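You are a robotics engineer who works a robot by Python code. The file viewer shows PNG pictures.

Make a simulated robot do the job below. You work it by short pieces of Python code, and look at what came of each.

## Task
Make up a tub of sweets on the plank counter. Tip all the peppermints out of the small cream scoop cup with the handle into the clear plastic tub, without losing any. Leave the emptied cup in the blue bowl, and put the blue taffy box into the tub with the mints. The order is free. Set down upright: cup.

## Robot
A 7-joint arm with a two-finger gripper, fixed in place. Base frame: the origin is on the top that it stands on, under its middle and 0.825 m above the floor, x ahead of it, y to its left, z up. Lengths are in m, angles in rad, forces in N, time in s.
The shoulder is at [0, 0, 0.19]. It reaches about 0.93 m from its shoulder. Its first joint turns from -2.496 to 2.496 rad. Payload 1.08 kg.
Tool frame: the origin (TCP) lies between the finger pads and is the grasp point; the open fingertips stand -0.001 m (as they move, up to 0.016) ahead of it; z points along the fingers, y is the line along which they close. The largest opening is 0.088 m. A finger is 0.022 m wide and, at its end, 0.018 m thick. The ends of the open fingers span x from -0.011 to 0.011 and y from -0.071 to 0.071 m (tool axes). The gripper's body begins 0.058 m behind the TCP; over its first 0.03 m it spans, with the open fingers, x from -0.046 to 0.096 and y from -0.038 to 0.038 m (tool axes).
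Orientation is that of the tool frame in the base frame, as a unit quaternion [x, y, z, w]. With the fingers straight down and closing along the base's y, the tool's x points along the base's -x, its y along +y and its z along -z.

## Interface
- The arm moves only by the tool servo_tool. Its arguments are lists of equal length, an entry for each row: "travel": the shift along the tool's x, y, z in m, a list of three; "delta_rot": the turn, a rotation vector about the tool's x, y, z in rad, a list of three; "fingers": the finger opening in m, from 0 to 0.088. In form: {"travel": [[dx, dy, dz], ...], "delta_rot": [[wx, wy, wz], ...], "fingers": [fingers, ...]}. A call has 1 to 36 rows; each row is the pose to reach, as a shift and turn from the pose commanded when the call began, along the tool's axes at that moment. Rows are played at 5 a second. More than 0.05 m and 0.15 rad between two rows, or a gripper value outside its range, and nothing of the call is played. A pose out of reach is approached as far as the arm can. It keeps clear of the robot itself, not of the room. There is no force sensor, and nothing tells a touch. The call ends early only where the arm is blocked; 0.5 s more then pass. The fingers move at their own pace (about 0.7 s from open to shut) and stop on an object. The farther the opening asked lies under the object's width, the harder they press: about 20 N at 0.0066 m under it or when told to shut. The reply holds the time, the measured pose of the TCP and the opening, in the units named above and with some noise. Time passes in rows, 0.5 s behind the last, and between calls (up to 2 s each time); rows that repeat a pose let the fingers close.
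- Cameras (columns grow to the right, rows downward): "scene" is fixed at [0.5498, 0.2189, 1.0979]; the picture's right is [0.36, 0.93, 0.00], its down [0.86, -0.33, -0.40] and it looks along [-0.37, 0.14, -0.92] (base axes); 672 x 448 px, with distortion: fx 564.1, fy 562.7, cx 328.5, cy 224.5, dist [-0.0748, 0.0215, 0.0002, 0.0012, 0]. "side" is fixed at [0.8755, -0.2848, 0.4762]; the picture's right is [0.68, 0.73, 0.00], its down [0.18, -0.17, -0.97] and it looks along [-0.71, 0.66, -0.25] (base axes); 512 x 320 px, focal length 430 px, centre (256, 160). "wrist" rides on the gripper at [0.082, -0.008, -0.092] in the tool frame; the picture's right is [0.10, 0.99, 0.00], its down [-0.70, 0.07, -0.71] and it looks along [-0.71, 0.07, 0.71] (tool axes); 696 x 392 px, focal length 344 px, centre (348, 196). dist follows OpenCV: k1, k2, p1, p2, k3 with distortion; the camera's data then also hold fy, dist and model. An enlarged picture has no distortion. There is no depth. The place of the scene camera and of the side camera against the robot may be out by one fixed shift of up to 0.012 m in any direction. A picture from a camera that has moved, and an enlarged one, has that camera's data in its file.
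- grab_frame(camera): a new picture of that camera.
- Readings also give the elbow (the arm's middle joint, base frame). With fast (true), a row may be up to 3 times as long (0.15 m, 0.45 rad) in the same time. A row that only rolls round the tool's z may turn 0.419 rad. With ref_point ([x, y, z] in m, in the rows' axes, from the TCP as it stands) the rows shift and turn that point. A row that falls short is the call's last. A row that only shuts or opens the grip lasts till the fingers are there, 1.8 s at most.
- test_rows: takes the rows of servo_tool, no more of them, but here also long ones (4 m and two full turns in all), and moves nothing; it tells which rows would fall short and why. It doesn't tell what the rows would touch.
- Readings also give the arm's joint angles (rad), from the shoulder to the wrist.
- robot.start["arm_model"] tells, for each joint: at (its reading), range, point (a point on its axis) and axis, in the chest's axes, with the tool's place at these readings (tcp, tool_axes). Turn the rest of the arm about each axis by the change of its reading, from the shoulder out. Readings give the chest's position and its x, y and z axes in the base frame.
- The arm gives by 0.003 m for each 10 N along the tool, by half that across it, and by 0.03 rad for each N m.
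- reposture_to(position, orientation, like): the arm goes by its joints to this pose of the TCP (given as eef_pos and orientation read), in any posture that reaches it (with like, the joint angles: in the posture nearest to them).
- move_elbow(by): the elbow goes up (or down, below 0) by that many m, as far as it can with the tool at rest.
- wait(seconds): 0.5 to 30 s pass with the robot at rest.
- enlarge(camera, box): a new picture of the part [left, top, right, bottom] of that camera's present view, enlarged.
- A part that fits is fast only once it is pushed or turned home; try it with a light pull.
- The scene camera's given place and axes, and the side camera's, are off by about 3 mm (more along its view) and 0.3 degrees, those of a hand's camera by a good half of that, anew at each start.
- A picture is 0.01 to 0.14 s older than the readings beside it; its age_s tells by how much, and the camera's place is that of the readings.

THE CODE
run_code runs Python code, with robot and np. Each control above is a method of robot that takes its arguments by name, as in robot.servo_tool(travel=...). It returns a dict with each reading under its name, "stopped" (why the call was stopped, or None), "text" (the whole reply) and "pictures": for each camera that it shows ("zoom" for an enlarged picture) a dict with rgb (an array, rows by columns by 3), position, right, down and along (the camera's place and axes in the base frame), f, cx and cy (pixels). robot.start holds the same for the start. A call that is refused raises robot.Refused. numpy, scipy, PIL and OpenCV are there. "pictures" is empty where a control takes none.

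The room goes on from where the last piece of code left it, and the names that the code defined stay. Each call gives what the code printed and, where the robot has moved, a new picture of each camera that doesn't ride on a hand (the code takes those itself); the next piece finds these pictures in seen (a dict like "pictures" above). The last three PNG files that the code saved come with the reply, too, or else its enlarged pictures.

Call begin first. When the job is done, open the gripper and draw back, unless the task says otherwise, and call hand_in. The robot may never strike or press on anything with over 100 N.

Request:
begin()

```text
The code runs in /workdir/runs/start0.
t: 0.0
eef_pos: [0.3297, 0.0621, 0.4749]
orientation: [-0.001, 1.0, 0.0, 0.0]
opening: 0.088
joint angles: [-0.169, 0.056, -0.01, 0.271, 0.023, 0.632, 0.18]
elbow: [0.1411, 0.0312, 0.6798]
chest position: [0.0008, 0.0009, 0.2752]
chest axes: [[1.0, -0.0002, 0.0], [0.0002, 1.0, 0.0], [0.0, 0.0, 1.0]]
at 0 s; pictures: scene, side
```

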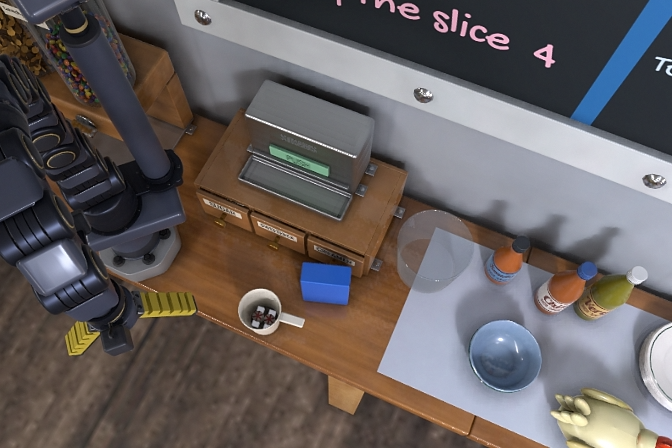

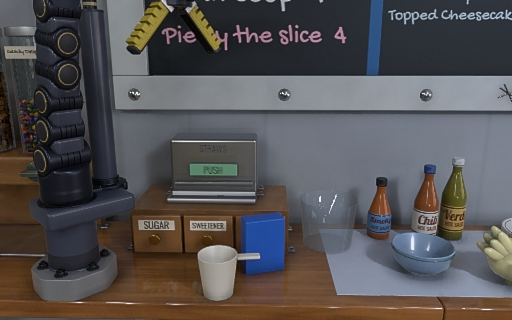

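```python
import numpy as np, json
from PIL import Image
print({k:(v if k!='pictures' else list(v.keys())) for k,v in robot.start.items()})
for k,p in robot.start['pictures'].items():
    print(k,{a:b for a,b in p.items() if a!='rgb'})
r=robot.enlarge(camera='scene',box=[220,240,380,347])
print({a:b for a,b in r['pictures']['zoom'].items() if a!='rgb'})
Image.fromarray(r['pictures']['zoom']['rgb']).save('a.png'); z1=r['pictures']['zoom']
r=robot.enlarge(camera='side',box=[180,200,320,310])
Image.fromarray(r['pictures']['zoom']['rgb']).save('b.png'); z2=r['pictures']['zoom']
print({a:b for a,b in r['pictures']['zoom'].items() if a!='rgb'})
r=robot.grab_frame(camera='wrist')
Image.fromarray(r['pictures']['wrist']['rgb']).save('c.png'); w0=r['pictures']['wrist']
print({a:b for a,b in w0.items() if a!='rgb'})
```

```text
{'stopped': None, 'text': 't: 0.0\neef_pos: [0.3297, 0.0621, 0.4749]\norientation: [-0.001, 1.0, 0.0, 0.0]\nopening: 0.088\njoint angles: [-0.169, 0.056, -0.01, 0.271, 0.023, 0.632, 0.18]\nelbow: [0.1411, 0.0312, 0.6798]\nchest position: [0.0008, 0.0009, 0.2752]\nchest axes: [[1.0, -0.0002, 0.0], [0.0002, 1.0, 0.0], [0.0, 0.0, 1.0]]', 't': 0.0, 'eef_pos': [0.3297, 0.0621, 0.4749], 'orientation': [-0.001, 1.0, 0.0, 0.0], 'opening': 0.088, 'joint angles': [-0.169, 0.056, -0.01, 0.271, 0.023, 0.632, 0.18], 'elbow': [0.1411, 0.0312, 0.6798], 'chest position': [0.0008, 0.0009, 0.2752], 'chest axes': [[1.0, -0.0002, 0.0], [0.0002, 1.0, 0.0], [0.0, 0.0, 1.0]], 'pictures': ['scene', 'wrist', 'side'], 'arm_model': {'at': [-0.16895, 0.05603, -0.01065, 0.27, 0.02199, 0.63129, 0.17959], 'range': [[-2.46091, 2.46091], [-0.41888, 0.64577], [-0.62832, 0.62832], [-0.29671, 0.64577], [-2.86234, 2.86234], [-0.68068, 0.68068], [-3.00197, 3.00197]], 'point': [[0.0, 0.0, -0.085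], [0.0093, 0.0016, 0.1117], [0.0277, 0.0053, 0.2223], [0.1414, 0.0289, 0.4021], [0.1937, 0.0384, 0.4199], [0.3289, 0.063, 0.3746], [0.3289, 0.063, 0.3146]], 'axis': [[0.0, 0.0, -1.0], [-0.5043, 2.9573, 0.0], [1.9437, 0.3315, -0.3347], [-0.6863, 3.9398, -0.0835], [0.9331, 0.1693, 0.3172], [-0.5355, 2.9518, 0.0001], [-0.0005, -0.0001, -1.0]], 'slides': [False, False, False, False, False, False, False], 'tcp': [0.3288, 0.0629, 0.1997], 'tool_axes': [[-1.0, 0.0001, 0.0005], [0.0001, 1.0, -0.0001], [-0.0005, -0.0001, -1.0]]}}
scene {'position': array([0.5498, 0.2189, 1.0979]), 'right': array([0.3565, 0.9343, 0.    ]), 'down': array([ 0.8578, -0.3273, -0.3964]), 'along': array([-0.3703,  0.1413, -0.9181]), 'f': 564.1, 'cx': 328.5, 'cy': 224.5, 'fy': 562.7, 'dist': array([-0.0748,  0.0215,  0.0002,  0.0012,  0.    ]), 'model': 'radial', 'age_s': 0.116}
wrist {'position': array([0.2455, 0.0547, 0.5676]), 'right': array([-1.035e-01,  9.946e-01,  3.000e-04]), 'down': array([0.7031, 0.0729, 0.7074]), 'along': array([ 0.7035,  0.0734, -0.7068]), 'f': 344.0, 'cx': 348.0, 'cy': 196.0, 'age_s': 0.111}
side {'position': array([ 0.8755, -0.2848,  0.4762]), 'right': array([0.6837, 0.7297, 0.    ]), 'down': array([ 0.1793, -0.168 , -0.9694]), 'along': array([-0.7074,  0.6628, -0.2457]), 'f': 430.2, 'cx': 256.0, 'cy': 160.0, 'age_s': 0.109}
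{'position': array([0.5498, 0.2189, 1.0979]), 'right': array([0.3565, 0.9343, 0.    ]), 'down': array([ 0.8578, -0.3273, -0.3964]), 'along': array([-0.3703,  0.1413, -0.9181]), 'f': 2339.4, 'cx': 455.5, 'cy': -64.7, 'age_s': 0.116}
{'position': array([ 0.8755, -0.2848,  0.4762]), 'right': array([0.6837, 0.7297, 0.    ]), 'down': array([ 0.1793, -0.168 , -0.9694]), 'along': array([-0.7074,  0.6628, -0.2457]), 'f': 1251.4, 'cx': 273.5, 'cy': -116.4, 'age_s': 0.109}
{'position': array([0.2455, 0.0547, 0.5676]), 'right': array([-1.035e-01,  9.946e-01,  3.000e-04]), 'down': array([0.7031, 0.0729, 0.7074]), 'along': array([ 0.7035,  0.0734, -0.7068]), 'f': 344.0, 'cx': 348.0, 'cy': 196.0, 'age_s': 0.111}
at 0 s; pictures: a.png, b.png, c.png
```

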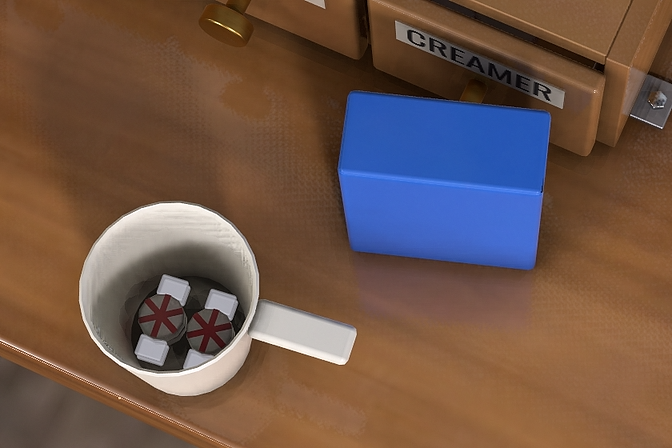

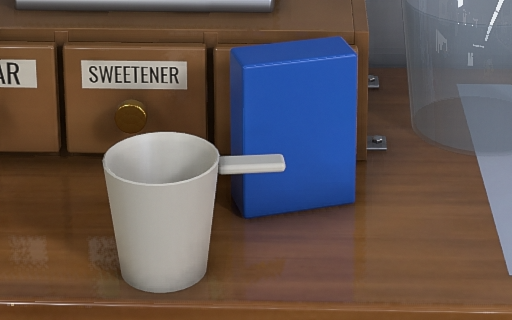

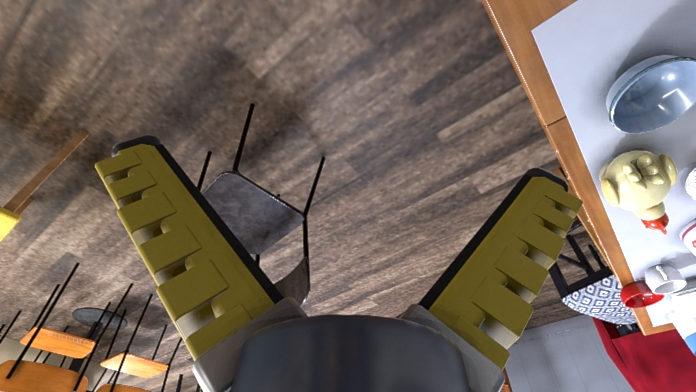

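```python
import cv2
from scipy.spatial.transform import Rotation as Rot
def ray(p,u,v):
    if 'dist' in p:
        K=np.array([[p['f'],0,p['cx']],[0,p.get('fy',p['f']),p['cy']],[0,0,1]])
        x,y=cv2.undistortPoints(np.array([[[u,v]]],float),K,np.array(p['dist']))[0,0]
    else:
        x=(u-p['cx'])/p['f']; y=(v-p['cy'])/p['f']
    d=np.array(p['right'])*x+np.array(p['down'])*y+np.array(p['along'])
    return np.array(p['position']),d/np.linalg.norm(d)
def onz(p,u,v,z):
    o,d=ray(p,u,v); return o+d*(z-o[2])/d[2]
def tri(*obs):
    A=np.zeros((3,3));b=np.zeros(3);R=[]
    for p,u,v in obs:
        o,d=ray(p,u,v);M=np.eye(3)-np.outer(d,d);A+=M;b+=M@o;R.append((o,M))
    x=np.linalg.solve(A,b)
    return x,[round(float(np.linalg.norm(M@(x-o))),4) for o,M in R]
def proj(p,X):
    X=np.atleast_2d(X)-np.array(p['position'])
    c=np.stack([X@np.array(p['right']),X@np.array(p['down']),X@np.array(p['along'])],1)
    if 'dist' in p:
        K=np.array([[p['f'],0,p['cx']],[0,p.get('fy',p['f']),p['cy']],[0,0,1]])
        return cv2.projectPoints(c,np.zeros(3),np.zeros(3),K,np.array(p['dist']))[0][:,0]
    return np.stack([c[:,0]/c[:,2]*p['f']+p['cx'],c[:,1]/c[:,2]*p['f']+p['cy']],1)
np.set_printoptions(precision=4,suppress=True)
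print('handle tip',tri((z1,352,346),(z2,284,160)))
print('cup rim c',tri((z1,169,287),(z2,161,158)))
for n,a,b in [('box FL top',(340,170),(243,67)),('box FR top',(544,190),(358,55)),('box BL top',(349,92),(231,48)),('box BR top',(550,112),(341,37)),('box FL bot',(352,250),(245,218)),('box FR bot',(535,269),(355,203))]:
    print(n,tri((z1,*a),(z2,*b)))
def zoom(cam,box,name):
    r=robot.enlarge(camera=cam,box=box); p=r['pictures']['zoom']; Image.fromarray(p['rgb']).save(name); return p
z3=zoom('scene',[380,195,560,315],'a.png')
z4=zoom('side',[290,175,470,290],'b.png')
z5=zoom('scene',[430,300,580,400],'c.png')
```

```text
handle tip (array([0.3055, 0.2616, 0.0792]), [0.0018, 0.0018])
cup rim c (array([0.2534, 0.1948, 0.0845]), [0.0014, 0.0014])
box FL top (array([0.2413, 0.2812, 0.1228]), [0.0016, 0.0016])
box FR top (array([0.281 , 0.361 , 0.1219]), [0.0017, 0.0017])
box BL top (array([0.2095, 0.2972, 0.124 ]), [0.0014, 0.0014])
box BR top (array([0.2489, 0.3764, 0.123 ]), [0.0019, 0.0019])
box FL bot (array([0.2431, 0.2808, 0.0021]), [0.0018, 0.0018])
box FR bot (array([0.2826, 0.3598, 0.0008]), [0.0022, 0.0022])
at 0 s; pictures: a.png, b.png, c.png
```

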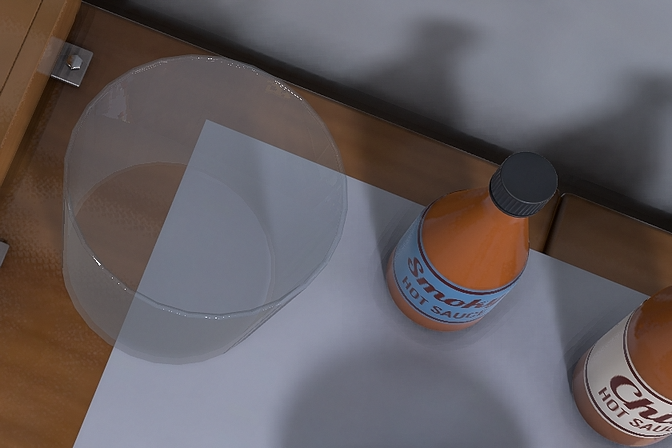

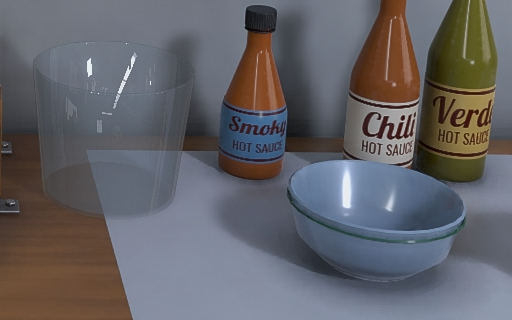

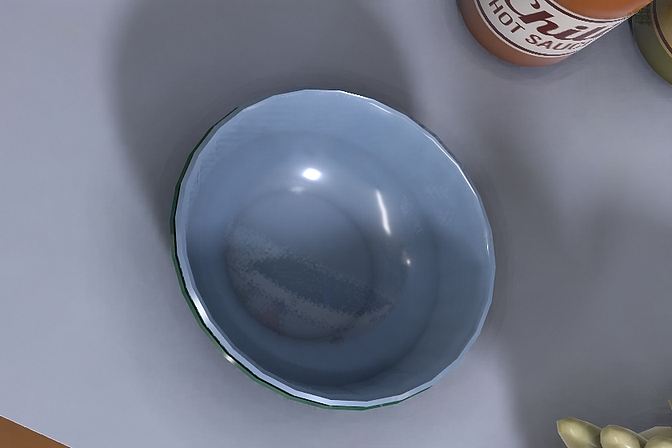

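```python
from scipy.optimize import least_squares
def fitc(obs,x0,z=None):
    def res(x):
        zz=x[3] if z is None else z
        out=[]
        for p,pts in obs:
            th=np.linspace(0,2*np.pi,1440)
            C=proj(p,np.stack([x[0]+x[2]*np.cos(th),x[1]+x[2]*np.sin(th),0*th+zz],1))
            for q in pts:
                out.append(np.min(np.linalg.norm(C-np.array(q),axis=1))/p['f']*1000)
        return out
    s=least_squares(res,x0,diff_step=1e-3); return s.x,np.round(np.abs(s.fun).mean(),2)
print('cup rim',fitc([(z1,[(80,285),(170,202),(259,290),(170,372),(105,230),(235,230),(110,350),(230,350)]),(z2,[(104,160),(160,132),(219,157),(160,184)])],[.253,.195,.04,.085]))
print('cup bot',fitc([(z1,[(190,395),(225,385),(165,391)]),(z2,[(122,277),(165,293),(207,272),(140,290),(190,288)])],[.253,.195,.03,0],z=0))
print('tub rim',fitc([(z3,[(65,180),(205,56),(347,185),(205,316),(100,262),(295,92),(110,90),(300,280)]),(z4,[(34,62),(110,41),(194,72),(115,95)])],[.25,.55,.07,.125]))
print('tub bot',fitc([(z3,[(170,363),(64,270),(100,335),(235,345)]),(z4,[(44,190),(110,217),(175,197),(75,211),(150,212)])],[.25,.55,.06,0],z=0))
print('bowl rim',fitc([(z5,[(176,230),(330,90),(494,265),(345,405),(230,118),(440,135),(215,335),(450,370)]),(z4,[(288,185),(370,160),(466,210),(380,232)])],[.45,.6,.07,.06]))
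print('bowl in bot',fitc([(z5,[(226,260),(300,187),(372,262),(300,340)])],[.45,.6,.03,.008],z=.008))
print('smoky cap',tri((z3,524,178),(z4,261,10)))
print('smoky base',onz(z4,250,175,0))
sc=robot.start['pictures']['scene']; sd=robot.start['pictures']['side']
print('chili cap',tri((sc,588,269),(sd,430,166)),'verde',tri((sc,638,274),(sd,458,158)))
print('wall base',onz(z3,100,5,0),onz(z3,540,185,0))
print('front edge',onz(sc,240,331,0),onz(sc,470,436,0))
print('drawer box top FR',tri((sc,365,255),(sd,287,211)),'BR',tri((sc,407,171),(sd,286,186)))
print('straw top',tri((sc,375,119),(sd,256,134)),tri((sc,357,160),(sd,258,142)))
print('rail screw',tri((sc,423,95),(sd,284,94)),tri((sc,654,181),(sd,426,95)),tri((sc,203,17),(sd,134,94)))
print('handle', onz(z1,258,298,.08),onz(z1,250,335,.08),onz(z1,357,328,.08),onz(z1,347,364,.08))
```

```text
cup rim (array([0.2535, 0.1955, 0.039 , 0.0853]), np.float64(0.92))
cup bot (array([0.2529, 0.1947, 0.0306, 0.    ]), np.float64(0.53))
tub rim (array([0.2622, 0.5414, 0.0703, 0.1195]), np.float64(1.45))
tub bot (array([0.2607, 0.5424, 0.0599, 0.    ]), np.float64(1.66))
bowl rim (array([0.4898, 0.5889, 0.0664, 0.0593]), np.float64(1.97))
bowl in bot (array([0.491 , 0.5892, 0.0328, 0.008 ]), np.float64(0.62))
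smoky cap (array([0.3268, 0.6735, 0.1595]), [0.0021, 0.0021])
smoky base [ 0.3313  0.6638 -0.    ]
chili cap (array([0.4196, 0.7388, 0.1992]), [0.0027, 0.0027]) verde (array([0.46  , 0.8042, 0.2161]), [0.0034, 0.0034])
wall base [0.1048 0.5715 0.    ] [0.298  0.7585 0.    ]
front edge [0.2587 0.1434 0.    ] [0.5983 0.4797 0.    ]
drawer box top FR (array([0.2359, 0.4121, 0.1146]), [0.001, 0.001]) BR (array([0.0989, 0.5577, 0.1118]), [0.0004, 0.0004])
straw top (array([0.0479, 0.4952, 0.2594]), [0.0034, 0.0034]) (array([0.1145, 0.4363, 0.2565]), [0.0009, 0.0009])
rail screw (array([0.0971, 0.5488, 0.3662]), [0.0026, 0.0026]) (array([0.3586, 0.8103, 0.3655]), [0.0034, 0.0034]) (array([-0.1868,  0.2678,  0.3645]), [0.0017, 0.0017])
handle [0.2719 0.231  0.08  ] [0.2864 0.2223 0.08  ] [0.3003 0.2675 0.08  ] [0.3139 0.2579 0.08  ]
at 0 s; pictures: none, as the robot has not moved
```

```python
from scipy.spatial.transform import Slerp
class S: pass
S.p=np.array([0.3296,0.0630,0.4749]); S.R=Rot.from_quat([0,1,0,0]); S.f=0.088
def Rzx(z,x):
    z=np.array(z,float);z/=np.linalg.norm(z);x=np.array(x,float);x=x-z*(x@z);x/=np.linalg.norm(x)
    return Rot.from_matrix(np.stack([x,np.cross(z,x),z],1))
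def az(d): return np.array([np.cos(np.radians(d)),np.sin(np.radians(d)),0])
Z=np.array([0,0,1.])
def rows(poses):
    tr=[];dr=[];fi=[]
    for p,R,f in poses:
        tr.append([float(v) for v in S.R.inv().apply(np.array(p)-S.p)]);dr.append([float(v) for v in (S.R.inv()*R).as_rotvec()]);fi.append(float(f))
    return dict(travel=tr,delta_rot=dr,fingers=fi)
def seg(p0,R0,p1,R1,f,v=0.03,w=0.1,nmin=2):
    d=np.linalg.norm(np.array(p1)-p0);a=(R0.inv()*R1).magnitude()
    n=int(max(nmin,np.ceil(max(d/v,a/w)*1.35)))
    sl=Slerp([0,1],Rot.concatenate([R0,R1]))
    out=[]
    for i in range(1,n+1):
        t=i/n; s=0.4*t+0.6*(3*t*t-2*t**3); s=min(s,1)
        out.append((p0+(np.array(p1)-p0)*s,sl(s),f))
    return out
def rep(r):
    e=np.array(r['eef_pos'])-S.p; a=(Rot.from_quat(r['orientation'])*S.R.inv()).as_rotvec()
    print('t',r['t'],'pos',r['eef_pos'],'err',e,'rot err',a,'open',r['opening'],'q',r['joint angles'],'elbow',r['elbow'],'stopped',r['stopped'])
def play(poses):
    for i in range(0,len(poses),36):
        ch=poses[i:i+36]
        r=robot.servo_tool(**rows(ch))
        S.p=np.array(ch[-1][0]);S.R=ch[-1][1];S.f=ch[-1][2];S.r=r
        rep(r)
        if r['stopped'] or np.linalg.norm(np.array(r['eef_pos'])-S.p)>0.012:
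            print(r['text']); raise RuntimeError('stopped or short')
    return r
def move(p=None,R=None,f=None,**k):
    return play(seg(S.p,S.R,S.p if p is None else np.array(p,float),S.R if R is None else R,S.f if f is None else f,**k))
def grip(f,n=2): return play([(S.p,S.R,f)]*n)
def test(poses):
    r=robot.test_rows(**rows(poses)); print(r['text']); return r
def wrist(name=None):
    p=robot.grab_frame(camera='wrist')['pictures']['wrist']
    if name: Image.fromarray(p['rgb']).save(name)
    return p
cup=np.array([0.2533,0.195,0]); haz=52.2; h=az(haz); tz=az(haz+90)
Rg=Rzx(tz,h); G=cup+0.064*h+0.079*Z
Rp=Rzx(az(115),az(25))
tub=np.array([0.262,0.542,0])
P=[(G-0.12*tz+0.2*Z,Rg,0.04),(G-0.08*tz,Rg,0.04),(G,Rg,0.04),(G+0.16*Z,Rg,0.04),(tub+0.13*az(25)+0.24*Z,Rp,0.04),(tub+0.03*az(25)+0.235*Z,Rp*Rot.from_rotvec([0,0,-np.pi/2]),0.04),(tub-0.05*az(25)+0.2*Z,Rp*Rot.from_rotvec([0,0,-2.6]),0.04)]
for i in range(1,len(P)+1):
    r=test(P[:i])
print(r)
```

```text
would fall short: row 1 (row 1: joint 6 at its end (1 is at the shoulder); short by 0.211 m and 2.286 rad; no clear posture reaches the last pose from here; it does with the tool turned by [0.0, 0.0, -0.262] rad about the base axes)
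would fall short: row 1, 2 (row 1: joint 6 at its end (1 is at the shoulder); short by 0.211 m and 2.286 rad; no clear posture reaches the last pose from here; it does with the tool turned by [0.0, 0.0, -0.262] rad about the base axes)
would fall short: row 1, 2, 3 (row 1: joint 6 at its end (1 is at the shoulder); short by 0.211 m and 2.286 rad; another posture of the arm reaches the last pose)
would fall short: row 1, 2, 3, 4 (row 1: joint 6 at its end (1 is at the shoulder); short by 0.211 m and 2.286 rad; another posture of the arm reaches the last pose)
would fall short: row 1, 2, 3, 4, 5 (row 1: joint 6 at its end (1 is at the shoulder); short by 0.211 m and 2.286 rad; no clear posture reaches the last pose from here; it does with the tool turned by [0.175, 0.07, -0.192] rad about the base axes)
would fall short: row 1, 2, 3, 4, 5, 6 (row 1: joint 6 at its end (1 is at the shoulder); short by 0.211 m and 2.286 rad; another posture of the arm reaches the last pose)
would fall short: row 1, 2, 3, 4, 5, 6 (row 1: joint 6 at its end (1 is at the shoulder); short by 0.211 m and 2.286 rad; another posture of the arm reaches the last pose)
{'stopped': None, 'text': 'would fall short: row 1, 2, 3, 4, 5, 6 (row 1: joint 6 at its end (1 is at the shoulder); short by 0.211 m and 2.286 rad; another posture of the arm reaches the last pose)', 'would fall short': 'row 1, 2, 3, 4, 5, 6 (row 1: joint 6 at its end (1 is at the shoulder); short by 0.211 m and 2.286 rad; another posture of the arm reaches the last pose)', 'pictures': {}}
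at 0 s; pictures: scene, side
```

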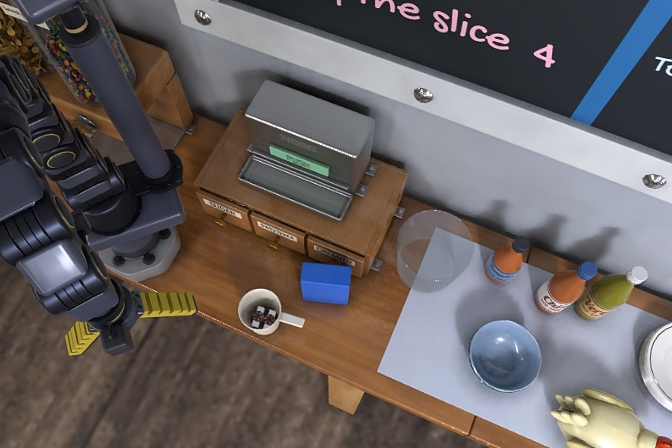

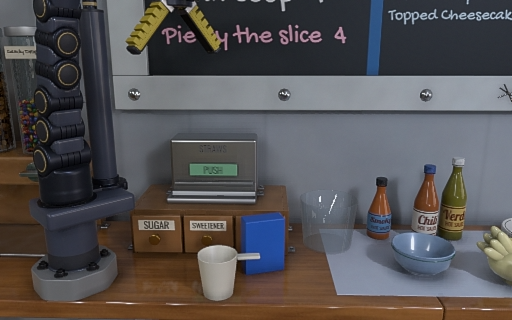

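```python
am=robot.start['arm_model']; lo=np.array(am['range'])[:,0]; hi=np.array(am['range'])[:,1]
def rx(a): c,s=np.cos(a),np.sin(a); return np.array([[1,0,0],[0,c,-s],[0,s,c]])
def ry(a): c,s=np.cos(a),np.sin(a); return np.array([[c,0,s],[0,1,0],[-s,0,c]])
def rz(a): c,s=np.cos(a),np.sin(a); return np.array([[c,-s,0],[s,c,0],[0,0,1]])
def fk(q,full=False):
    L=0.056;p=np.array([0,0,0.275]);M=rz(-q[0]);pts=[p]
    for f,a,l in [(ry,q[1],L)]*3+[(rx,q[2],L)]*2+[(ry,q[3],L)]*4+[(rz,q[4],0.0536)]+[(ry,q[5],L)]*2+[(ry,q[5],0.06),(rz,q[6],0.115)]:
        M=M@f(a);p=p+M[:,2]*l;pts.append(p)
    return (p,M,np.array(pts)) if full else (p,M)
p,M,pts=fk(am['at'],True);print(p,M,pts-[0,0,.275])
def ik(p,R,q0,wreg=0.003):
    Mt=R.as_matrix();q0=np.clip(q0,lo+1e-4,hi-1e-4)
    sc_=np.array([1,3,2,4,1,3,1.])
    def res(q):
        pp,M=fk(q);return np.r_[(pp-p),0.25*Rot.from_matrix(Mt.T@M).as_rotvec(),wreg*0.3*sc_*(q-q0),wreg*q[2]]
    s=least_squares(res,q0,bounds=(lo,hi));return s.x,np.linalg.norm(s.fun[:6])
def ikall(p,R,n=12,seed=0):
    rng=np.random.default_rng(seed);out=[]
    for i in range(n):
        q0=lo+(hi-lo)*rng.random(7);q0[0]=-np.arctan2(p[1],p[0]);q0[2]=0;q0[3]=.4;q0[1]=.1
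        q,e=ik(p,R,q0,0.001)
        if e<0.001 and not any(np.abs(q-o).max()<0.35 for o in out): out.append(q)
    return out
for p_,R_,_ in P:
    print(p_);[print('   ',q) for q in ikall(p_,R_)]
```

```text
[0.3285 0.0629 0.4742] [[-1.      0.0001 -0.0004]
 [ 0.0001  1.     -0.0002]
 [ 0.0004 -0.0002 -1.    ]] [[0.     0.     0.    ]
 [0.0031 0.0005 0.0559]
 [0.0093 0.0016 0.1116]
 [0.0185 0.0032 0.1668]
 [0.0276 0.0053 0.222 ]
 [0.0367 0.0081 0.2772]
 [0.0599 0.0132 0.3279]
 [0.0956 0.0203 0.3704]
 [0.1413 0.0289 0.4017]
 [0.1935 0.0384 0.4194]
 [0.2435 0.0475 0.4364]
 [0.296  0.057  0.4194]
 [0.3285 0.0629 0.3742]
 [0.3285 0.0629 0.3142]
 [0.3285 0.0629 0.1992]]
[0.3873 0.172  0.279 ]
[0.3557 0.1965 0.079 ]
[0.2925 0.2456 0.079 ]
    [-0.2056  0.5601  0.0365  0.2058  0.9043  0.6691  2.0528]
    [-0.1724  0.5604  0.0131  0.2058 -2.2267 -0.6657 -1.0819]
[0.2925 0.2456 0.239 ]
[0.3798 0.5969 0.24  ]
[0.2892 0.5547 0.235 ]
    [-0.7333  0.4357  0.0263  0.2629  1.7377  0.4629  0.7656]
    [-0.7109  0.4358  0.008   0.263  -1.3878 -0.4621 -2.3767]
[0.2167 0.5209 0.2   ]
    [-0.7614  0.3968  0.0172  0.3861  1.8366  0.4817 -0.6413]
    [-0.7172  0.3962 -0.0294  0.3866 -1.2529 -0.4865  2.5043]
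at 0 s; pictures: none, as the robot has not moved
```

```python
Rv=lambda a: Rzx(-Z,az(a))   # fingers down, hand camera toward azimuth a
move([0.45,0.22,0.22],Rv(225),0.088)
a1=zoom('side',[130,0,400,200],'a.png')
grip(0.0,3)
a2=zoom('side',[130,0,400,200],'b.png')
w1=wrist('c.png')
print(proj(sd,S.p),proj(sc,S.p))
```

```text
t 3.5 pos [0.4499, 0.2199, 0.2193] err [-0.0001 -0.0001 -0.0007] rot err [-0.0008  0.0018  0.0005] open 0.088 q [-0.419, 0.283, -0.03, 0.262, 0.04, 0.415, -0.337] elbow [0.297, 0.1471, 0.5185] stopped None
t 9.1 pos [0.4498, 0.2202, 0.219] err [-0.0002  0.0002 -0.001 ] rot err [-0.0008  0.0018  0.0005] open 0.0 q [-0.419, 0.283, -0.03, 0.262, 0.04, 0.415, -0.335] elbow [0.297, 0.1471, 0.5185] stopped None
[[303.6916 213.7415]] [[305.614  398.1483]]
at 9 s; pictures: scene, side, a.png, b.png, c.png
```

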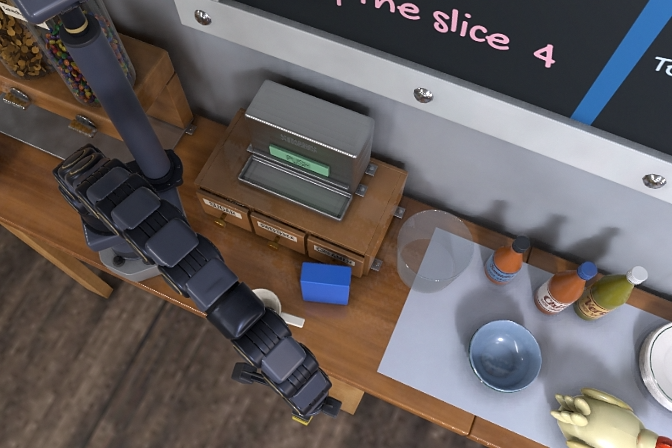

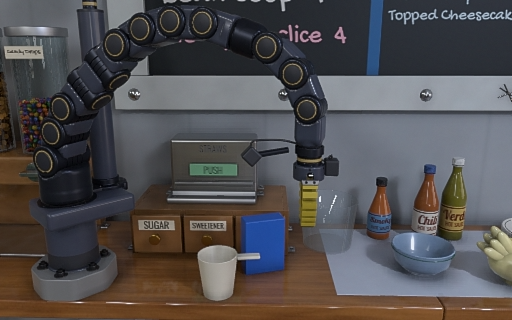

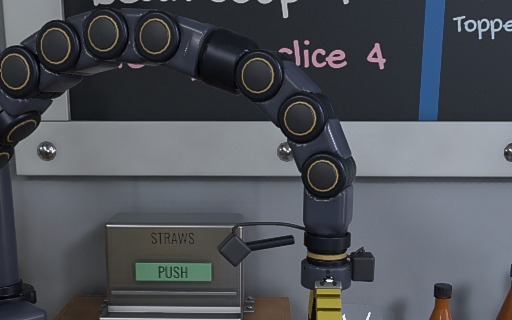

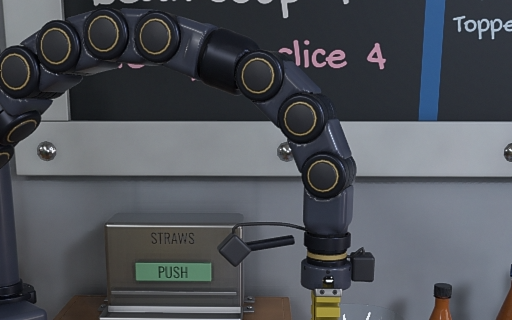

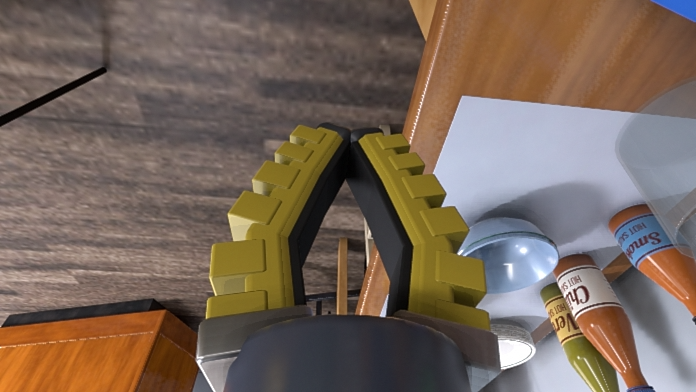

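```python
move([0.45,0.22,0.22],Rv(130),0.0,w=0.1)
ims=[];fz={}
for f in [0.0,0.017,0.036,0.055,0.07,0.088]:
    grip(f,2)
    p=robot.enlarge(camera='side',box=[240,150,368,240])['pictures']['zoom'];fz[f]=p
    im=p['rgb'].copy();u=proj(p,S.p)[0];cv2.drawMarker(im,(int(u[0]),int(u[1])),(255,0,0),cv2.MARKER_CROSS,12,1)
    ims.append(im)
print(ims[0].shape,p['f'],np.linalg.norm(S.p-p['position']))
Image.fromarray(np.vstack([np.hstack(ims[:3]),np.hstack(ims[3:])])).save('a.png')
```

```text
t 14.0 pos [0.4498, 0.2199, 0.219] err [-0.0002 -0.0001 -0.001 ] rot err [-0.0001  0.0045 -0.001 ] open 0.0 q [-0.325, 0.283, -0.103, 0.26, 0.145, 0.417, 1.307] elbow [0.2978, 0.1481, 0.5169] stopped None
t 14.5 pos [0.4498, 0.2199, 0.219] err [-0.0002 -0.0001 -0.001 ] rot err [-0.0001  0.0045 -0.001 ] open 0.0 q [-0.325, 0.283, -0.103, 0.26, 0.145, 0.417, 1.309] elbow [0.2978, 0.1481, 0.5169] stopped None
t 15.3 pos [0.4498, 0.2199, 0.219] err [-0.0002 -0.0001 -0.001 ] rot err [-0.0001  0.0045 -0.001 ] open 0.0187 q [-0.325, 0.283, -0.103, 0.26, 0.145, 0.417, 1.309] elbow [0.2978, 0.1481, 0.5169] stopped None
t 16.1 pos [0.4498, 0.2199, 0.2189] err [-0.0002 -0.0001 -0.0011] rot err [-0.0001  0.0045 -0.001 ] open 0.0378 q [-0.325, 0.283, -0.103, 0.26, 0.145, 0.417, 1.309] elbow [0.2978, 0.1481, 0.5169] stopped None
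t 16.9 pos [0.4498, 0.2199, 0.2188] err [-0.0002 -0.0001 -0.0012] rot err [-0.0001  0.0045 -0.001 ] open 0.0561 q [-0.325, 0.283, -0.103, 0.26, 0.145, 0.417, 1.307] elbow [0.2978, 0.1481, 0.5169] stopped None
t 17.7 pos [0.4498, 0.2199, 0.2189] err [-0.0002 -0.0001 -0.0011] rot err [-0.0001  0.0045 -0.001 ] open 0.071 q [-0.325, 0.283, -0.103, 0.26, 0.145, 0.417, 1.307] elbow [0.2978, 0.1481, 0.5169] stopped None
t 18.5 pos [0.4497, 0.2199, 0.2188] err [-0.0003 -0.0001 -0.0012] rot err [-0.0001  0.0045 -0.001 ] open 0.0882 q [-0.325, 0.283, -0.103, 0.26, 0.145, 0.417, 1.307] elbow [0.2978, 0.1481, 0.5169] stopped None
(320, 512, 3) 1529.5 0.7081749289547039
at 19 s; pictures: scene, side, a.png
```

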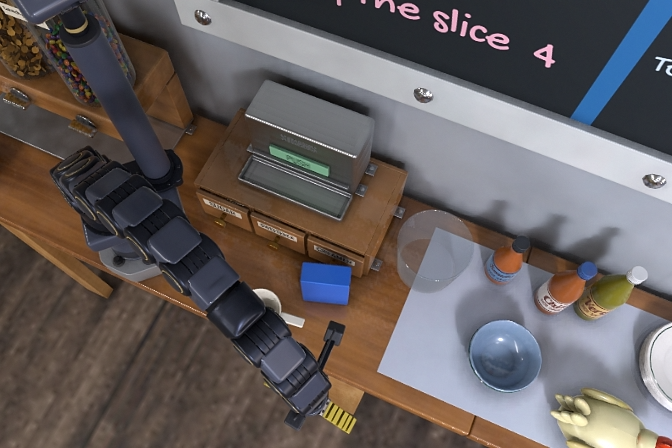

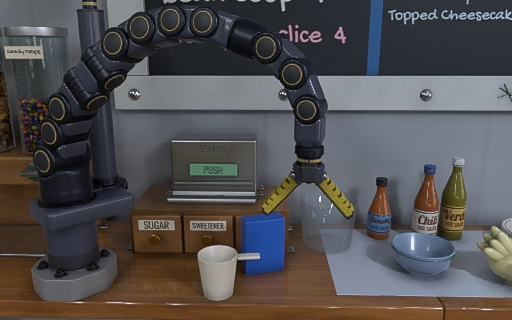

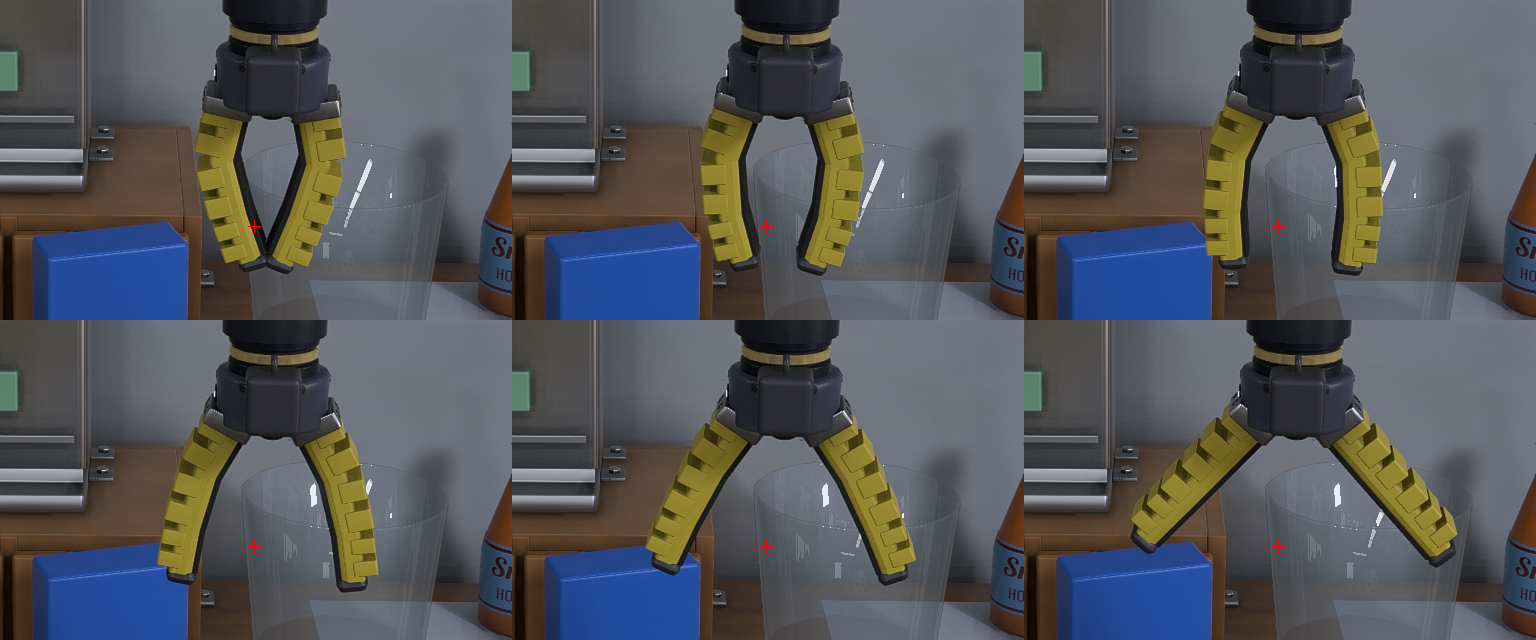

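```python
def Rh(a,pitch=0):  # tool heading a (deg), pitched down; camera to the tool's right
    z=az(a)*np.cos(np.radians(pitch))-Z*np.sin(np.radians(pitch))
    return Rzx(z,az(a-90))
qg=np.array([-0.2056,0.5601,0.0365,0.2058,0.9043,0.6691,2.0528])
for a in [142,134,120,105,90]:
  for pit in [0,10]:
    R_=Rh(a,pit);z_=R_.as_matrix()[:,2]
    g=cup+0.064*az(a-90)+0.079*Z if a<130 else G
    print(a,pit,[(np.round(q,2).tolist(),round(e,4)) for q,e in [ik(g,R_,qg),ik(g-0.05*z_,R_,qg)]])
print()
for c2 in [[0.36,0.37,0],[0.38,0.42,0]]:
  for a in [120,105,90]:
    R_=Rh(a,0);z_=R_.as_matrix()[:,2];g=np.array(c2)+0.064*az(a-90)+0.079*Z
    print(c2,a,[(np.round(q,2).tolist(),round(e,4)) for q,e in [ik(g,R_,qg),ik(g-0.05*z_,R_,qg),ik(g+0.15*Z,R_,qg)]])
```

```text
142 0 [([-0.17, 0.56, 0.01, 0.21, 0.92, 0.66, 2.06], np.float64(0.0)), ([0.34, 0.63, -0.26, 0.09, 0.96, 0.68, 2.39], np.float64(0.0052))]
142 10 [([-0.19, 0.51, 0.01, 0.25, 0.84, 0.6, 2.02], np.float64(0.0)), ([-0.12, 0.53, 0.02, 0.19, 0.81, 0.66, 2.12], np.float64(0.0))]
134 0 [([-0.14, 0.54, 0.02, 0.26, 0.97, 0.62, 1.97], np.float64(0.0)), ([-0.06, 0.56, 0.02, 0.2, 0.93, 0.67, 2.08], np.float64(0.0))]
134 10 [([-0.16, 0.49, 0.02, 0.29, 0.91, 0.56, 1.95], np.float64(0.0)), ([-0.08, 0.51, 0.02, 0.25, 0.85, 0.61, 2.04], np.float64(0.0))]
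120 0 [([-0.05, 0.52, 0.03, 0.32, 1.05, 0.58, 1.85], np.float64(0.0)), ([0.04, 0.53, 0.04, 0.28, 0.98, 0.61, 1.93], np.float64(0.0))]
120 10 [([-0.06, 0.47, 0.03, 0.35, 1.02, 0.52, 1.85], np.float64(0.0)), ([0.03, 0.48, 0.03, 0.32, 0.93, 0.55, 1.93], np.float64(0.0))]
105 0 [([0.03, 0.5, 0.05, 0.39, 1.18, 0.53, 1.67], np.float64(0.0)), ([0.15, 0.5, 0.05, 0.36, 1.06, 0.55, 1.73], np.float64(0.0))]
105 10 [([0.02, 0.45, 0.04, 0.42, 1.19, 0.47, 1.67], np.float64(0.0)), ([0.14, 0.45, 0.04, 0.4, 1.06, 0.49, 1.74], np.float64(0.0))]
90 0 [([0.12, 0.49, 0.06, 0.46, 1.34, 0.51, 1.44], np.float64(0.0)), ([0.27, 0.49, 0.06, 0.44, 1.19, 0.51, 1.49], np.float64(0.0))]
90 10 [([0.11, 0.44, 0.05, 0.49, 1.39, 0.45, 1.44], np.float64(0.0)), ([0.26, 0.43, 0.04, 0.48, 1.24, 0.45, 1.49], np.float64(0.0))]

[0.36, 0.37, 0] 120 [([-0.4, 0.65, 0.05, 0.06, 1.48, 0.58, 2.54], np.float64(0.0164)), ([-0.31, 0.65, 0.05, 0.05, 1.43, 0.6, 2.55], np.float64(0.0222)), ([-0.35, 0.51, 0.02, 0.14, 1.46, 0.59, 2.61], np.float64(0.0))]
[0.36, 0.37, 0] 105 [([-0.32, 0.59, 0.02, 0.17, 1.59, 0.52, 2.26], np.float64(0.0)), ([-0.23, 0.59, 0.03, 0.17, 1.51, 0.55, 2.25], np.float64(0.0)), ([-0.34, 0.43, 0.04, 0.28, 1.55, 0.52, 2.3], np.float64(0.0))]
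[0.36, 0.37, 0] 90 [([-0.34, 0.53, 0.05, 0.3, 1.8, 0.5, 1.92], np.float64(0.0)), ([-0.23, 0.52, 0.06, 0.32, 1.69, 0.51, 1.87], np.float64(0.0)), ([-0.34, 0.37, 0.06, 0.39, 1.75, 0.47, 2.02], np.float64(0.0))]
[0.38, 0.42, 0] 120 [([-0.47, 0.65, 0.05, 0.04, 1.53, 0.54, 2.61], np.float64(0.0415)), ([-0.38, 0.65, 0.05, 0.04, 1.48, 0.56, 2.61], np.float64(0.0452)), ([-0.46, 0.62, 0.05, -0.04, 1.58, 0.57, 3.0], np.float64(0.006))]
[0.38, 0.42, 0] 105 [([-0.45, 0.65, 0.05, 0.07, 1.66, 0.5, 2.49], np.float64(0.0049)), ([-0.35, 0.65, 0.05, 0.07, 1.6, 0.53, 2.49], np.float64(0.001)), ([-0.41, 0.47, 0.03, 0.2, 1.62, 0.5, 2.48], np.float64(0.0))]
[0.38, 0.42, 0] 90 [([-0.42, 0.56, 0.03, 0.23, 1.88, 0.47, 2.08], np.float64(0.0)), ([-0.33, 0.55, 0.04, 0.26, 1.79, 0.49, 2.01], np.float64(0.0)), ([-0.44, 0.4, 0.06, 0.33, 1.82, 0.45, 2.15], np.float64(0.0))]
at 19 s; pictures: none, as the robot has not moved
```

```python
bowl=np.array([0.490,0.589,0])
def pourpose(lip,head,th,pitch=0,dh=0.064+0.039,du=0.005):
    R_=Rh(head,pitch)*Rot.from_rotvec([0,0,-np.radians(th)])
    M=R_.as_matrix()
    return np.array(lip)+dh*M[:,0]+du*M[:,1],R_
for head in [85,95,105,115]:
    q=qg.copy();print('head',head)
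    for th,lz in [(0,.22),(45,.19),(70,.16),(90,.14),(115,.125),(145,.125)]:
        p_,R_=pourpose(tub+0.03*az(head-90)+lz*Z,head,th)
        q,e=ik(p_,R_,q);print('  ',th,p_,np.round(q,2),round(e,4),'cam',p_+R_.apply([.082,-.008,-.092]))
qv=np.array([-0.8,0.35,0,0.15,0,0.45,0])
for zz in [0.088,0.13,0.17,0.2]:
    q,e=ik(bowl+0.064*az(230)+zz*Z,Rv(230),qv);print('bowl',zz,np.round(q,2),round(e,4))
for zz in [0.1,0.2,0.28]:
    q,e=ik(tub+zz*Z,Rv(244),qv);print('tub',zz,np.round(q,2),round(e,4))
```

```text
head 85
   0 [0.3945 0.5304 0.215 ] [-0.72  0.42  0.06  0.33  2.17  0.4   2.02] 0.0 cam [0.4682 0.4316 0.223 ]
   45 [0.368  0.5327 0.2593] [-0.71  0.36  0.01  0.37  2.26  0.39  1.2 ] 0.0 cam [0.4121 0.4365 0.3229]
   70 [0.3317 0.5359 0.2551] [-0.76  0.34 -0.    0.41  2.37  0.41  0.67] 0.0 cam [0.3441 0.4425 0.3349]
   90 [0.2969 0.5389 0.243 ] [-0.81  0.34 -0.01  0.45  2.46  0.43  0.22] 0.0 cam [0.2809 0.448  0.325 ]
   115 [0.253  0.5428 0.2205] [-0.9   0.34 -0.02  0.48  2.58  0.47 -0.31] 0.0 cam [0.2033 0.4548 0.2914]
   145 [0.2107 0.5465 0.1882] [-0.99  0.36 -0.03  0.5   2.69  0.51 -0.91] 0.0 cam [0.1312 0.4611 0.2287]
head 95
   0 [0.3945 0.5536 0.215 ] [-0.69  0.47  0.03  0.23  1.96  0.4   2.3 ] 0.0 cam [0.4842 0.4691 0.223 ]
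   45 [0.368  0.5513 0.2593] [-0.69  0.4   0.01  0.3   2.01  0.39  1.44] 0.0 cam [0.4281 0.4642 0.3229]
   70 [0.3317 0.5481 0.2551] [-0.72  0.38  0.01  0.35  2.1   0.41  0.86] 0.0 cam [0.3601 0.4582 0.3349]
   90 [0.2969 0.5451 0.243 ] [-0.76  0.36 -0.    0.4   2.19  0.43  0.39] 0.0 cam [0.2969 0.4527 0.325 ]
   115 [0.253  0.5412 0.2205] [-0.82  0.36 -0.01  0.44  2.29  0.46 -0.2 ] 0.0 cam [0.2193 0.4459 0.2914]
   145 [0.2107 0.5375 0.1882] [-0.89  0.37 -0.01  0.47  2.39  0.49 -0.86] 0.0 cam [0.1472 0.4396 0.2287]
head 105
   0 [0.3905 0.5764 0.215 ] [-0.66  0.55  0.01  0.09  1.74  0.41  2.67] 0.0 cam [0.4935 0.5088 0.223 ]
   45 [0.3647 0.5695 0.2593] [-0.67  0.46  0.    0.2   1.8   0.41  1.72] 0.0 cam [0.4391 0.4942 0.3229]
   70 [0.3295 0.5601 0.2551] [-0.7   0.42  0.    0.27  1.88  0.42  1.1 ] 0.0 cam [0.3732 0.4765 0.3349]
   90 [0.2958 0.5511 0.243 ] [-0.72  0.39  0.    0.33  1.95  0.43  0.58] 0.0 cam [0.3119 0.4601 0.325 ]
   115 [0.2533 0.5397 0.2205] [-0.76  0.38  0.    0.39  2.03  0.45 -0.05] 0.0 cam [0.2366 0.44   0.2914]
   145 [0.2123 0.5287 0.1882] [-0.81  0.39 -0.    0.43  2.11  0.48 -0.75] 0.0 cam [0.1667 0.4212 0.2287]
head 115
   0 [0.3825 0.5982 0.215 ] [-0.72  0.63  0.04 -0.04  1.63  0.44  2.99] 0.0217 cam [0.4957 0.5495 0.223 ]
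   45 [0.3584 0.587  0.2593] [-0.68  0.65  0.01 -0.11  1.56  0.45  2.41] 0.0 cam [0.4447 0.5257 0.3229]
   70 [0.3254 0.5716 0.2551] [-0.11  0.65 -0.4  -0.06  1.32  0.37  1.89] 0.0 cam [0.3829 0.4968 0.3349]
   90 [0.2937 0.5568 0.243 ] [ 0.11  0.63 -0.55  0.01  1.4   0.33  1.37] 0.0 cam [0.3254 0.47   0.325 ]
   115 [0.2538 0.5382 0.2205] [ 0.18  0.52 -0.63  0.14  1.95  0.35  0.49] 0.0001 cam [0.2547 0.4371 0.2914]
   145 [0.2153 0.5202 0.1882] [-0.51  0.4  -0.24  0.37  2.12  0.5  -0.54] 0.0 cam [0.1892 0.4065 0.2287]
bowl 0.088 [-0.88  0.59 -0.   -0.09 -0.    0.52  0.  ] 0.0742
bowl 0.13 [-0.88  0.57 -0.   -0.09 -0.    0.54  0.  ] 0.0743
bowl 0.17 [-0.88  0.55 -0.   -0.09 -0.    0.56  0.  ] 0.0763
bowl 0.2 [-0.88  0.53 -0.   -0.09  0.    0.58  0.  ] 0.0791
tub 0.1 [-1.1   0.54 -0.01 -0.03 -0.    0.54  0.01] 0.0
tub 0.2 [-1.12  0.52 -0.   -0.1   0.    0.66  0.  ] 0.0039
tub 0.28 [-1.12  0.46 -0.   -0.08  0.    0.68  0.  ] 0.0186
at 19 s; pictures: none, as the robot has not moved
```

```python
move([0.40,0.30,0.20],Rv(47),0.088)
wA=wrist('a.png')
print(proj(wA,[[.2533,.195,.085],[.3105,.2627,.08],[.245,.329,.122]]))
```

```text
t 22.9 pos [0.3995, 0.2995, 0.2] err [-0.0005 -0.0005  0.    ] rot err [ 0.0018  0.0008 -0.0013] open 0.0882 q [-0.374, 0.288, -0.216, 0.258, 0.298, 0.405, 2.929] elbow [0.2648, 0.2056, 0.4991] stopped None
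[[294.4613 229.1526]
 [288.473  151.6557]
 [139.0458 174.931 ]]
at 23 s; pictures: scene, side, a.png
```

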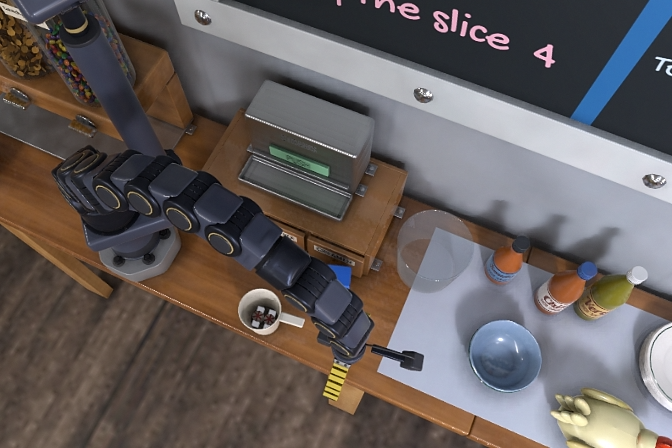

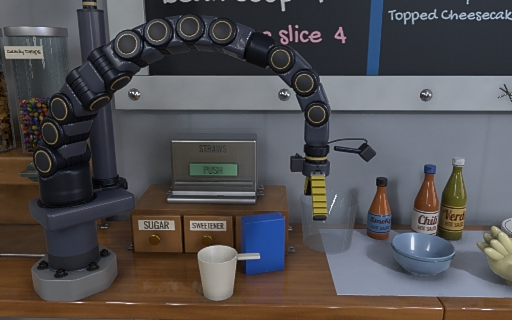

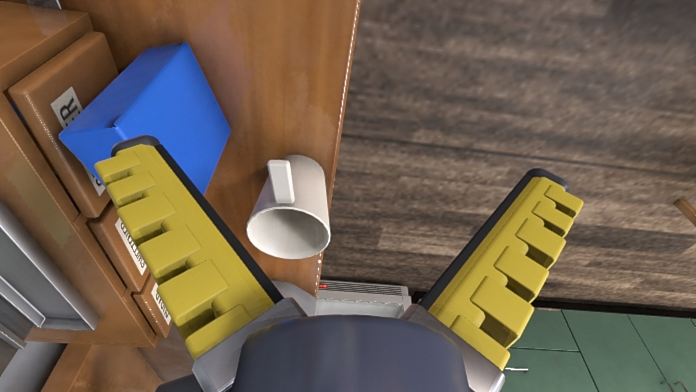

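```python
zA=zoom('wrist',[170,130,410,265],'a.png')
R1=Rh(136,35); p1=G-0.08*az(136)+0.075*Z
path=seg(S.p,S.R,p1,R1,0.04)
test(path)
play(path)
wB=wrist('b.png')
print(proj(wB,[[.2533,.195,.085],[.307,.2627,.08]]))
```

```text
every row is in reach
t 25.9 pos [0.3499, 0.1905, 0.1536] err [-0.0002  0.0005 -0.0004] rot err [ 0.0008 -0.0009  0.0007] open 0.0421 q [-0.321, 0.36, 0.204, 0.304, 0.442, 0.52, 2.187] elbow [0.3593, 0.0294, 0.4233] stopped None
[[358.4657 150.2601]
 [376.8723  11.862 ]]
at 26 s; pictures: scene, side, a.png, b.png
```

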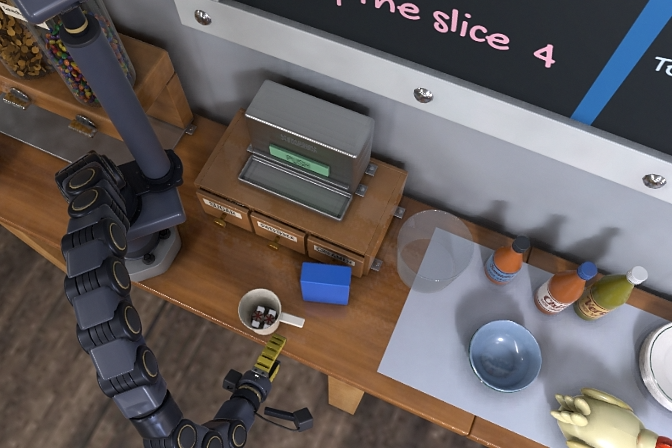

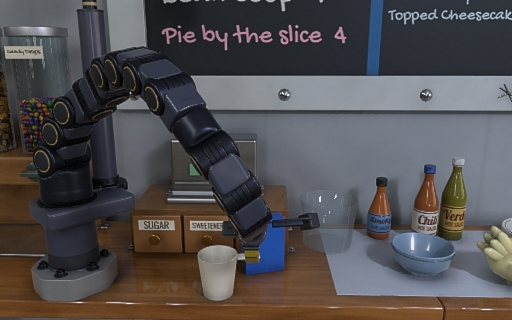

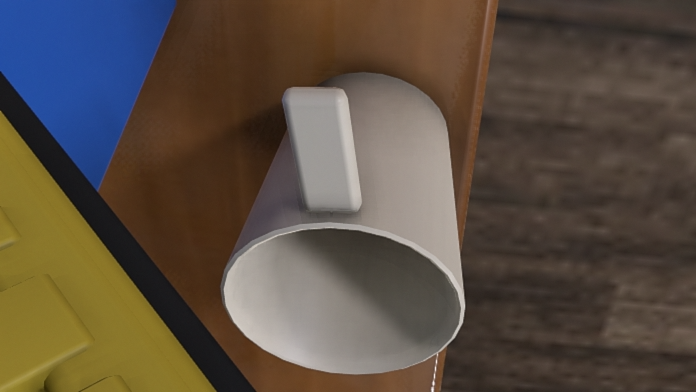

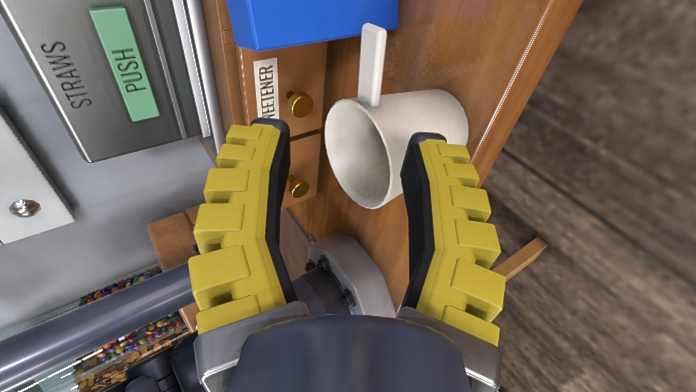

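```python
zB=zoom('wrist',[200,10,560,213],'a.png')
im=Image.fromarray(zB['rgb']).resize((1392,784),Image.LANCZOS);im.save('a.png')
```

```text
at 26 s; pictures: a.png
```

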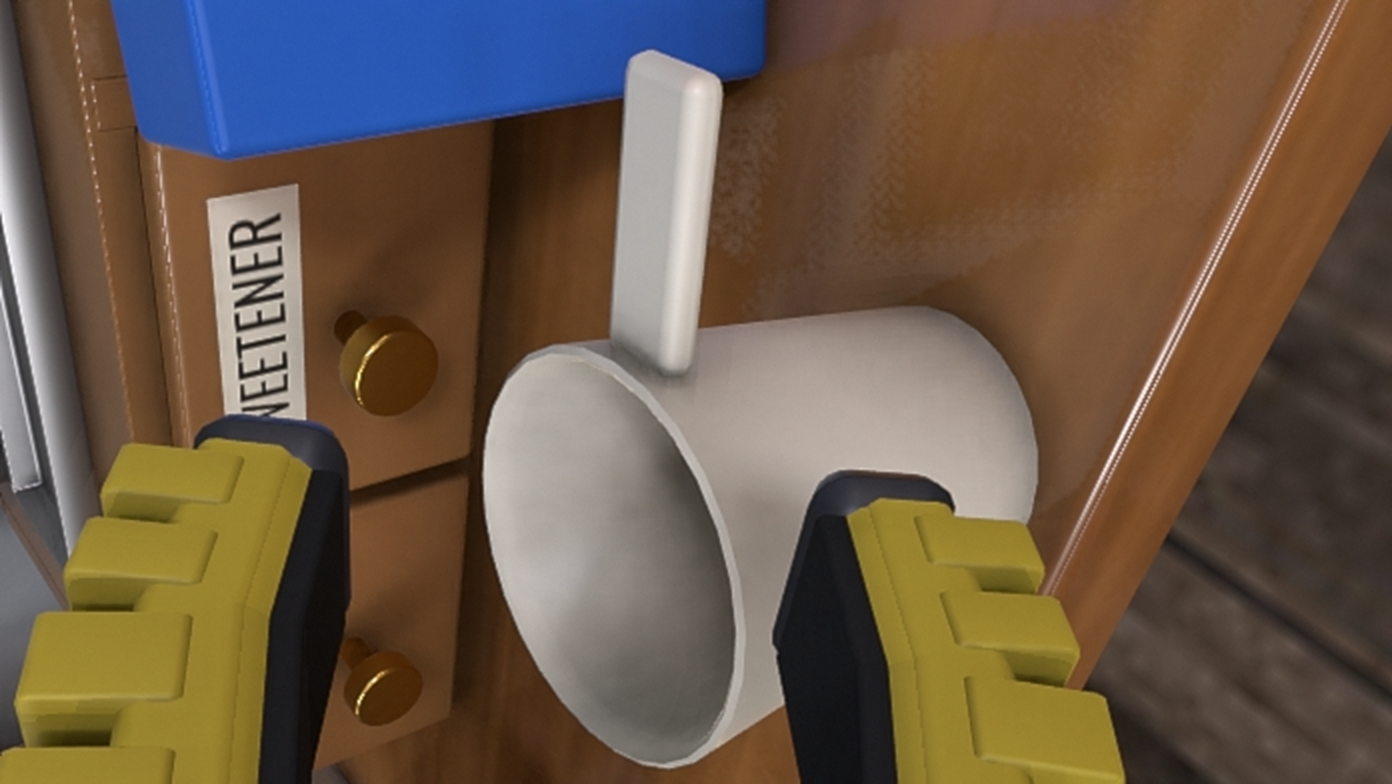

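```python
hb=lambda L:[(a/2,b/2) for a,b in L]
rimA=[(221,288),(330,223),(465,305),(355,374),(260,235),(420,247),(265,350),(430,357)]
rimB=hb([(483,470),(565,345),(746,620),(675,768),(650,392),(712,490),(520,610),(590,720),(725,735),(500,385)])
print('rim',fitc([(zA,rimA),(zB,rimB)],[.25,.19,.039,.085]))
print('bot',fitc([(zA,[(365,72),(410,84),(440,110),(335,77)]),(zB,hb([(930,308),(990,350),(1030,420),(1037,470)]))],[.25,.19,.03,0],z=0))
print('handle tip top near',tri((zA,343,92),(zB,700/2,82/2)),'far',tri((zA,287,92),(zB,636/2,60/2)))
print('handle root top near',tri((zA,355,208),(zB,672/2,372/2)),'far',tri((zA,306,208),(zB,613/2,335/2)))
for nm,a,bs in [('FL top',(222/2,152/2),[(z1,340,170),(z2,243,67)]),('FL bot',(764/2,74/2),[(z1,352,250),(z2,245,218)])]:
    X=tri(*bs)[0];print(nm,X,onz(zB,*a,X[2]))
print('FR bot',onz(wA,187,43,0),'FL bot',onz(wA,231,131,0),'FR top',onz(wA,114,124,.122),'BR top',onz(wA,59,135,.122))
```

```text
rim (array([0.2417, 0.191 , 0.0407, 0.0822]), np.float64(2.74))
bot (array([0.2433, 0.1903, 0.0322, 0.    ]), np.float64(2.61))
handle tip top near (array([0.3016, 0.2541, 0.0768]), [0.0003, 0.0003]) far (array([0.2888, 0.2633, 0.0764]), [0.0003, 0.0003])
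handle root top near (array([0.2721, 0.2185, 0.0762]), [0.001, 0.001]) far (array([0.2609, 0.2285, 0.0775]), [0.001, 0.001])
FL top [0.2413 0.2812 0.1228] [0.2342 0.279  0.1228]
FL bot [0.2431 0.2808 0.0021] [0.2369 0.2765 0.0021]
FR bot [0.2713 0.357  0.    ] FL bot [0.2308 0.2779 0.    ] FR top [0.271 0.359 0.122] BR top [0.2371 0.375  0.122 ]
at 26 s; pictures: none, as the robot has not moved
```

```python
Hc=np.array([0.2817,0.2421,0.073])
R2=Rh(136,7); z_=R2.as_matrix()[:,2]
Gt=Hc-0.010*z_
path=seg(S.p,S.R,Gt-0.04*z_,R2,0.04,v=0.015,w=0.06)
test(path+[(Gt,R2,0.04)])
play(path)
wC=wrist('a.png')
zC=zoom('scene',[220,260,370,360],'b.png')
print(proj(wC,[Hc,[0.3016,0.2541,0.0768],[0.2721,0.2185,0.0762]]))
```

```text
every row is in reach
t 28.4 pos [0.3176, 0.2071, 0.0785] err [ 0.0002 -0.0005 -0.0006] rot err [-0.0033 -0.0016  0.0039] open 0.0421 q [-0.333, 0.529, 0.208, 0.225, 0.745, 0.651, 1.998] elbow [0.3814, 0.0337, 0.2719] stopped None
[[345.9916 104.592 ]
 [343.7182  61.9828]
 [337.1456 158.2815]]
at 28 s; pictures: scene, side, a.png, b.png
```

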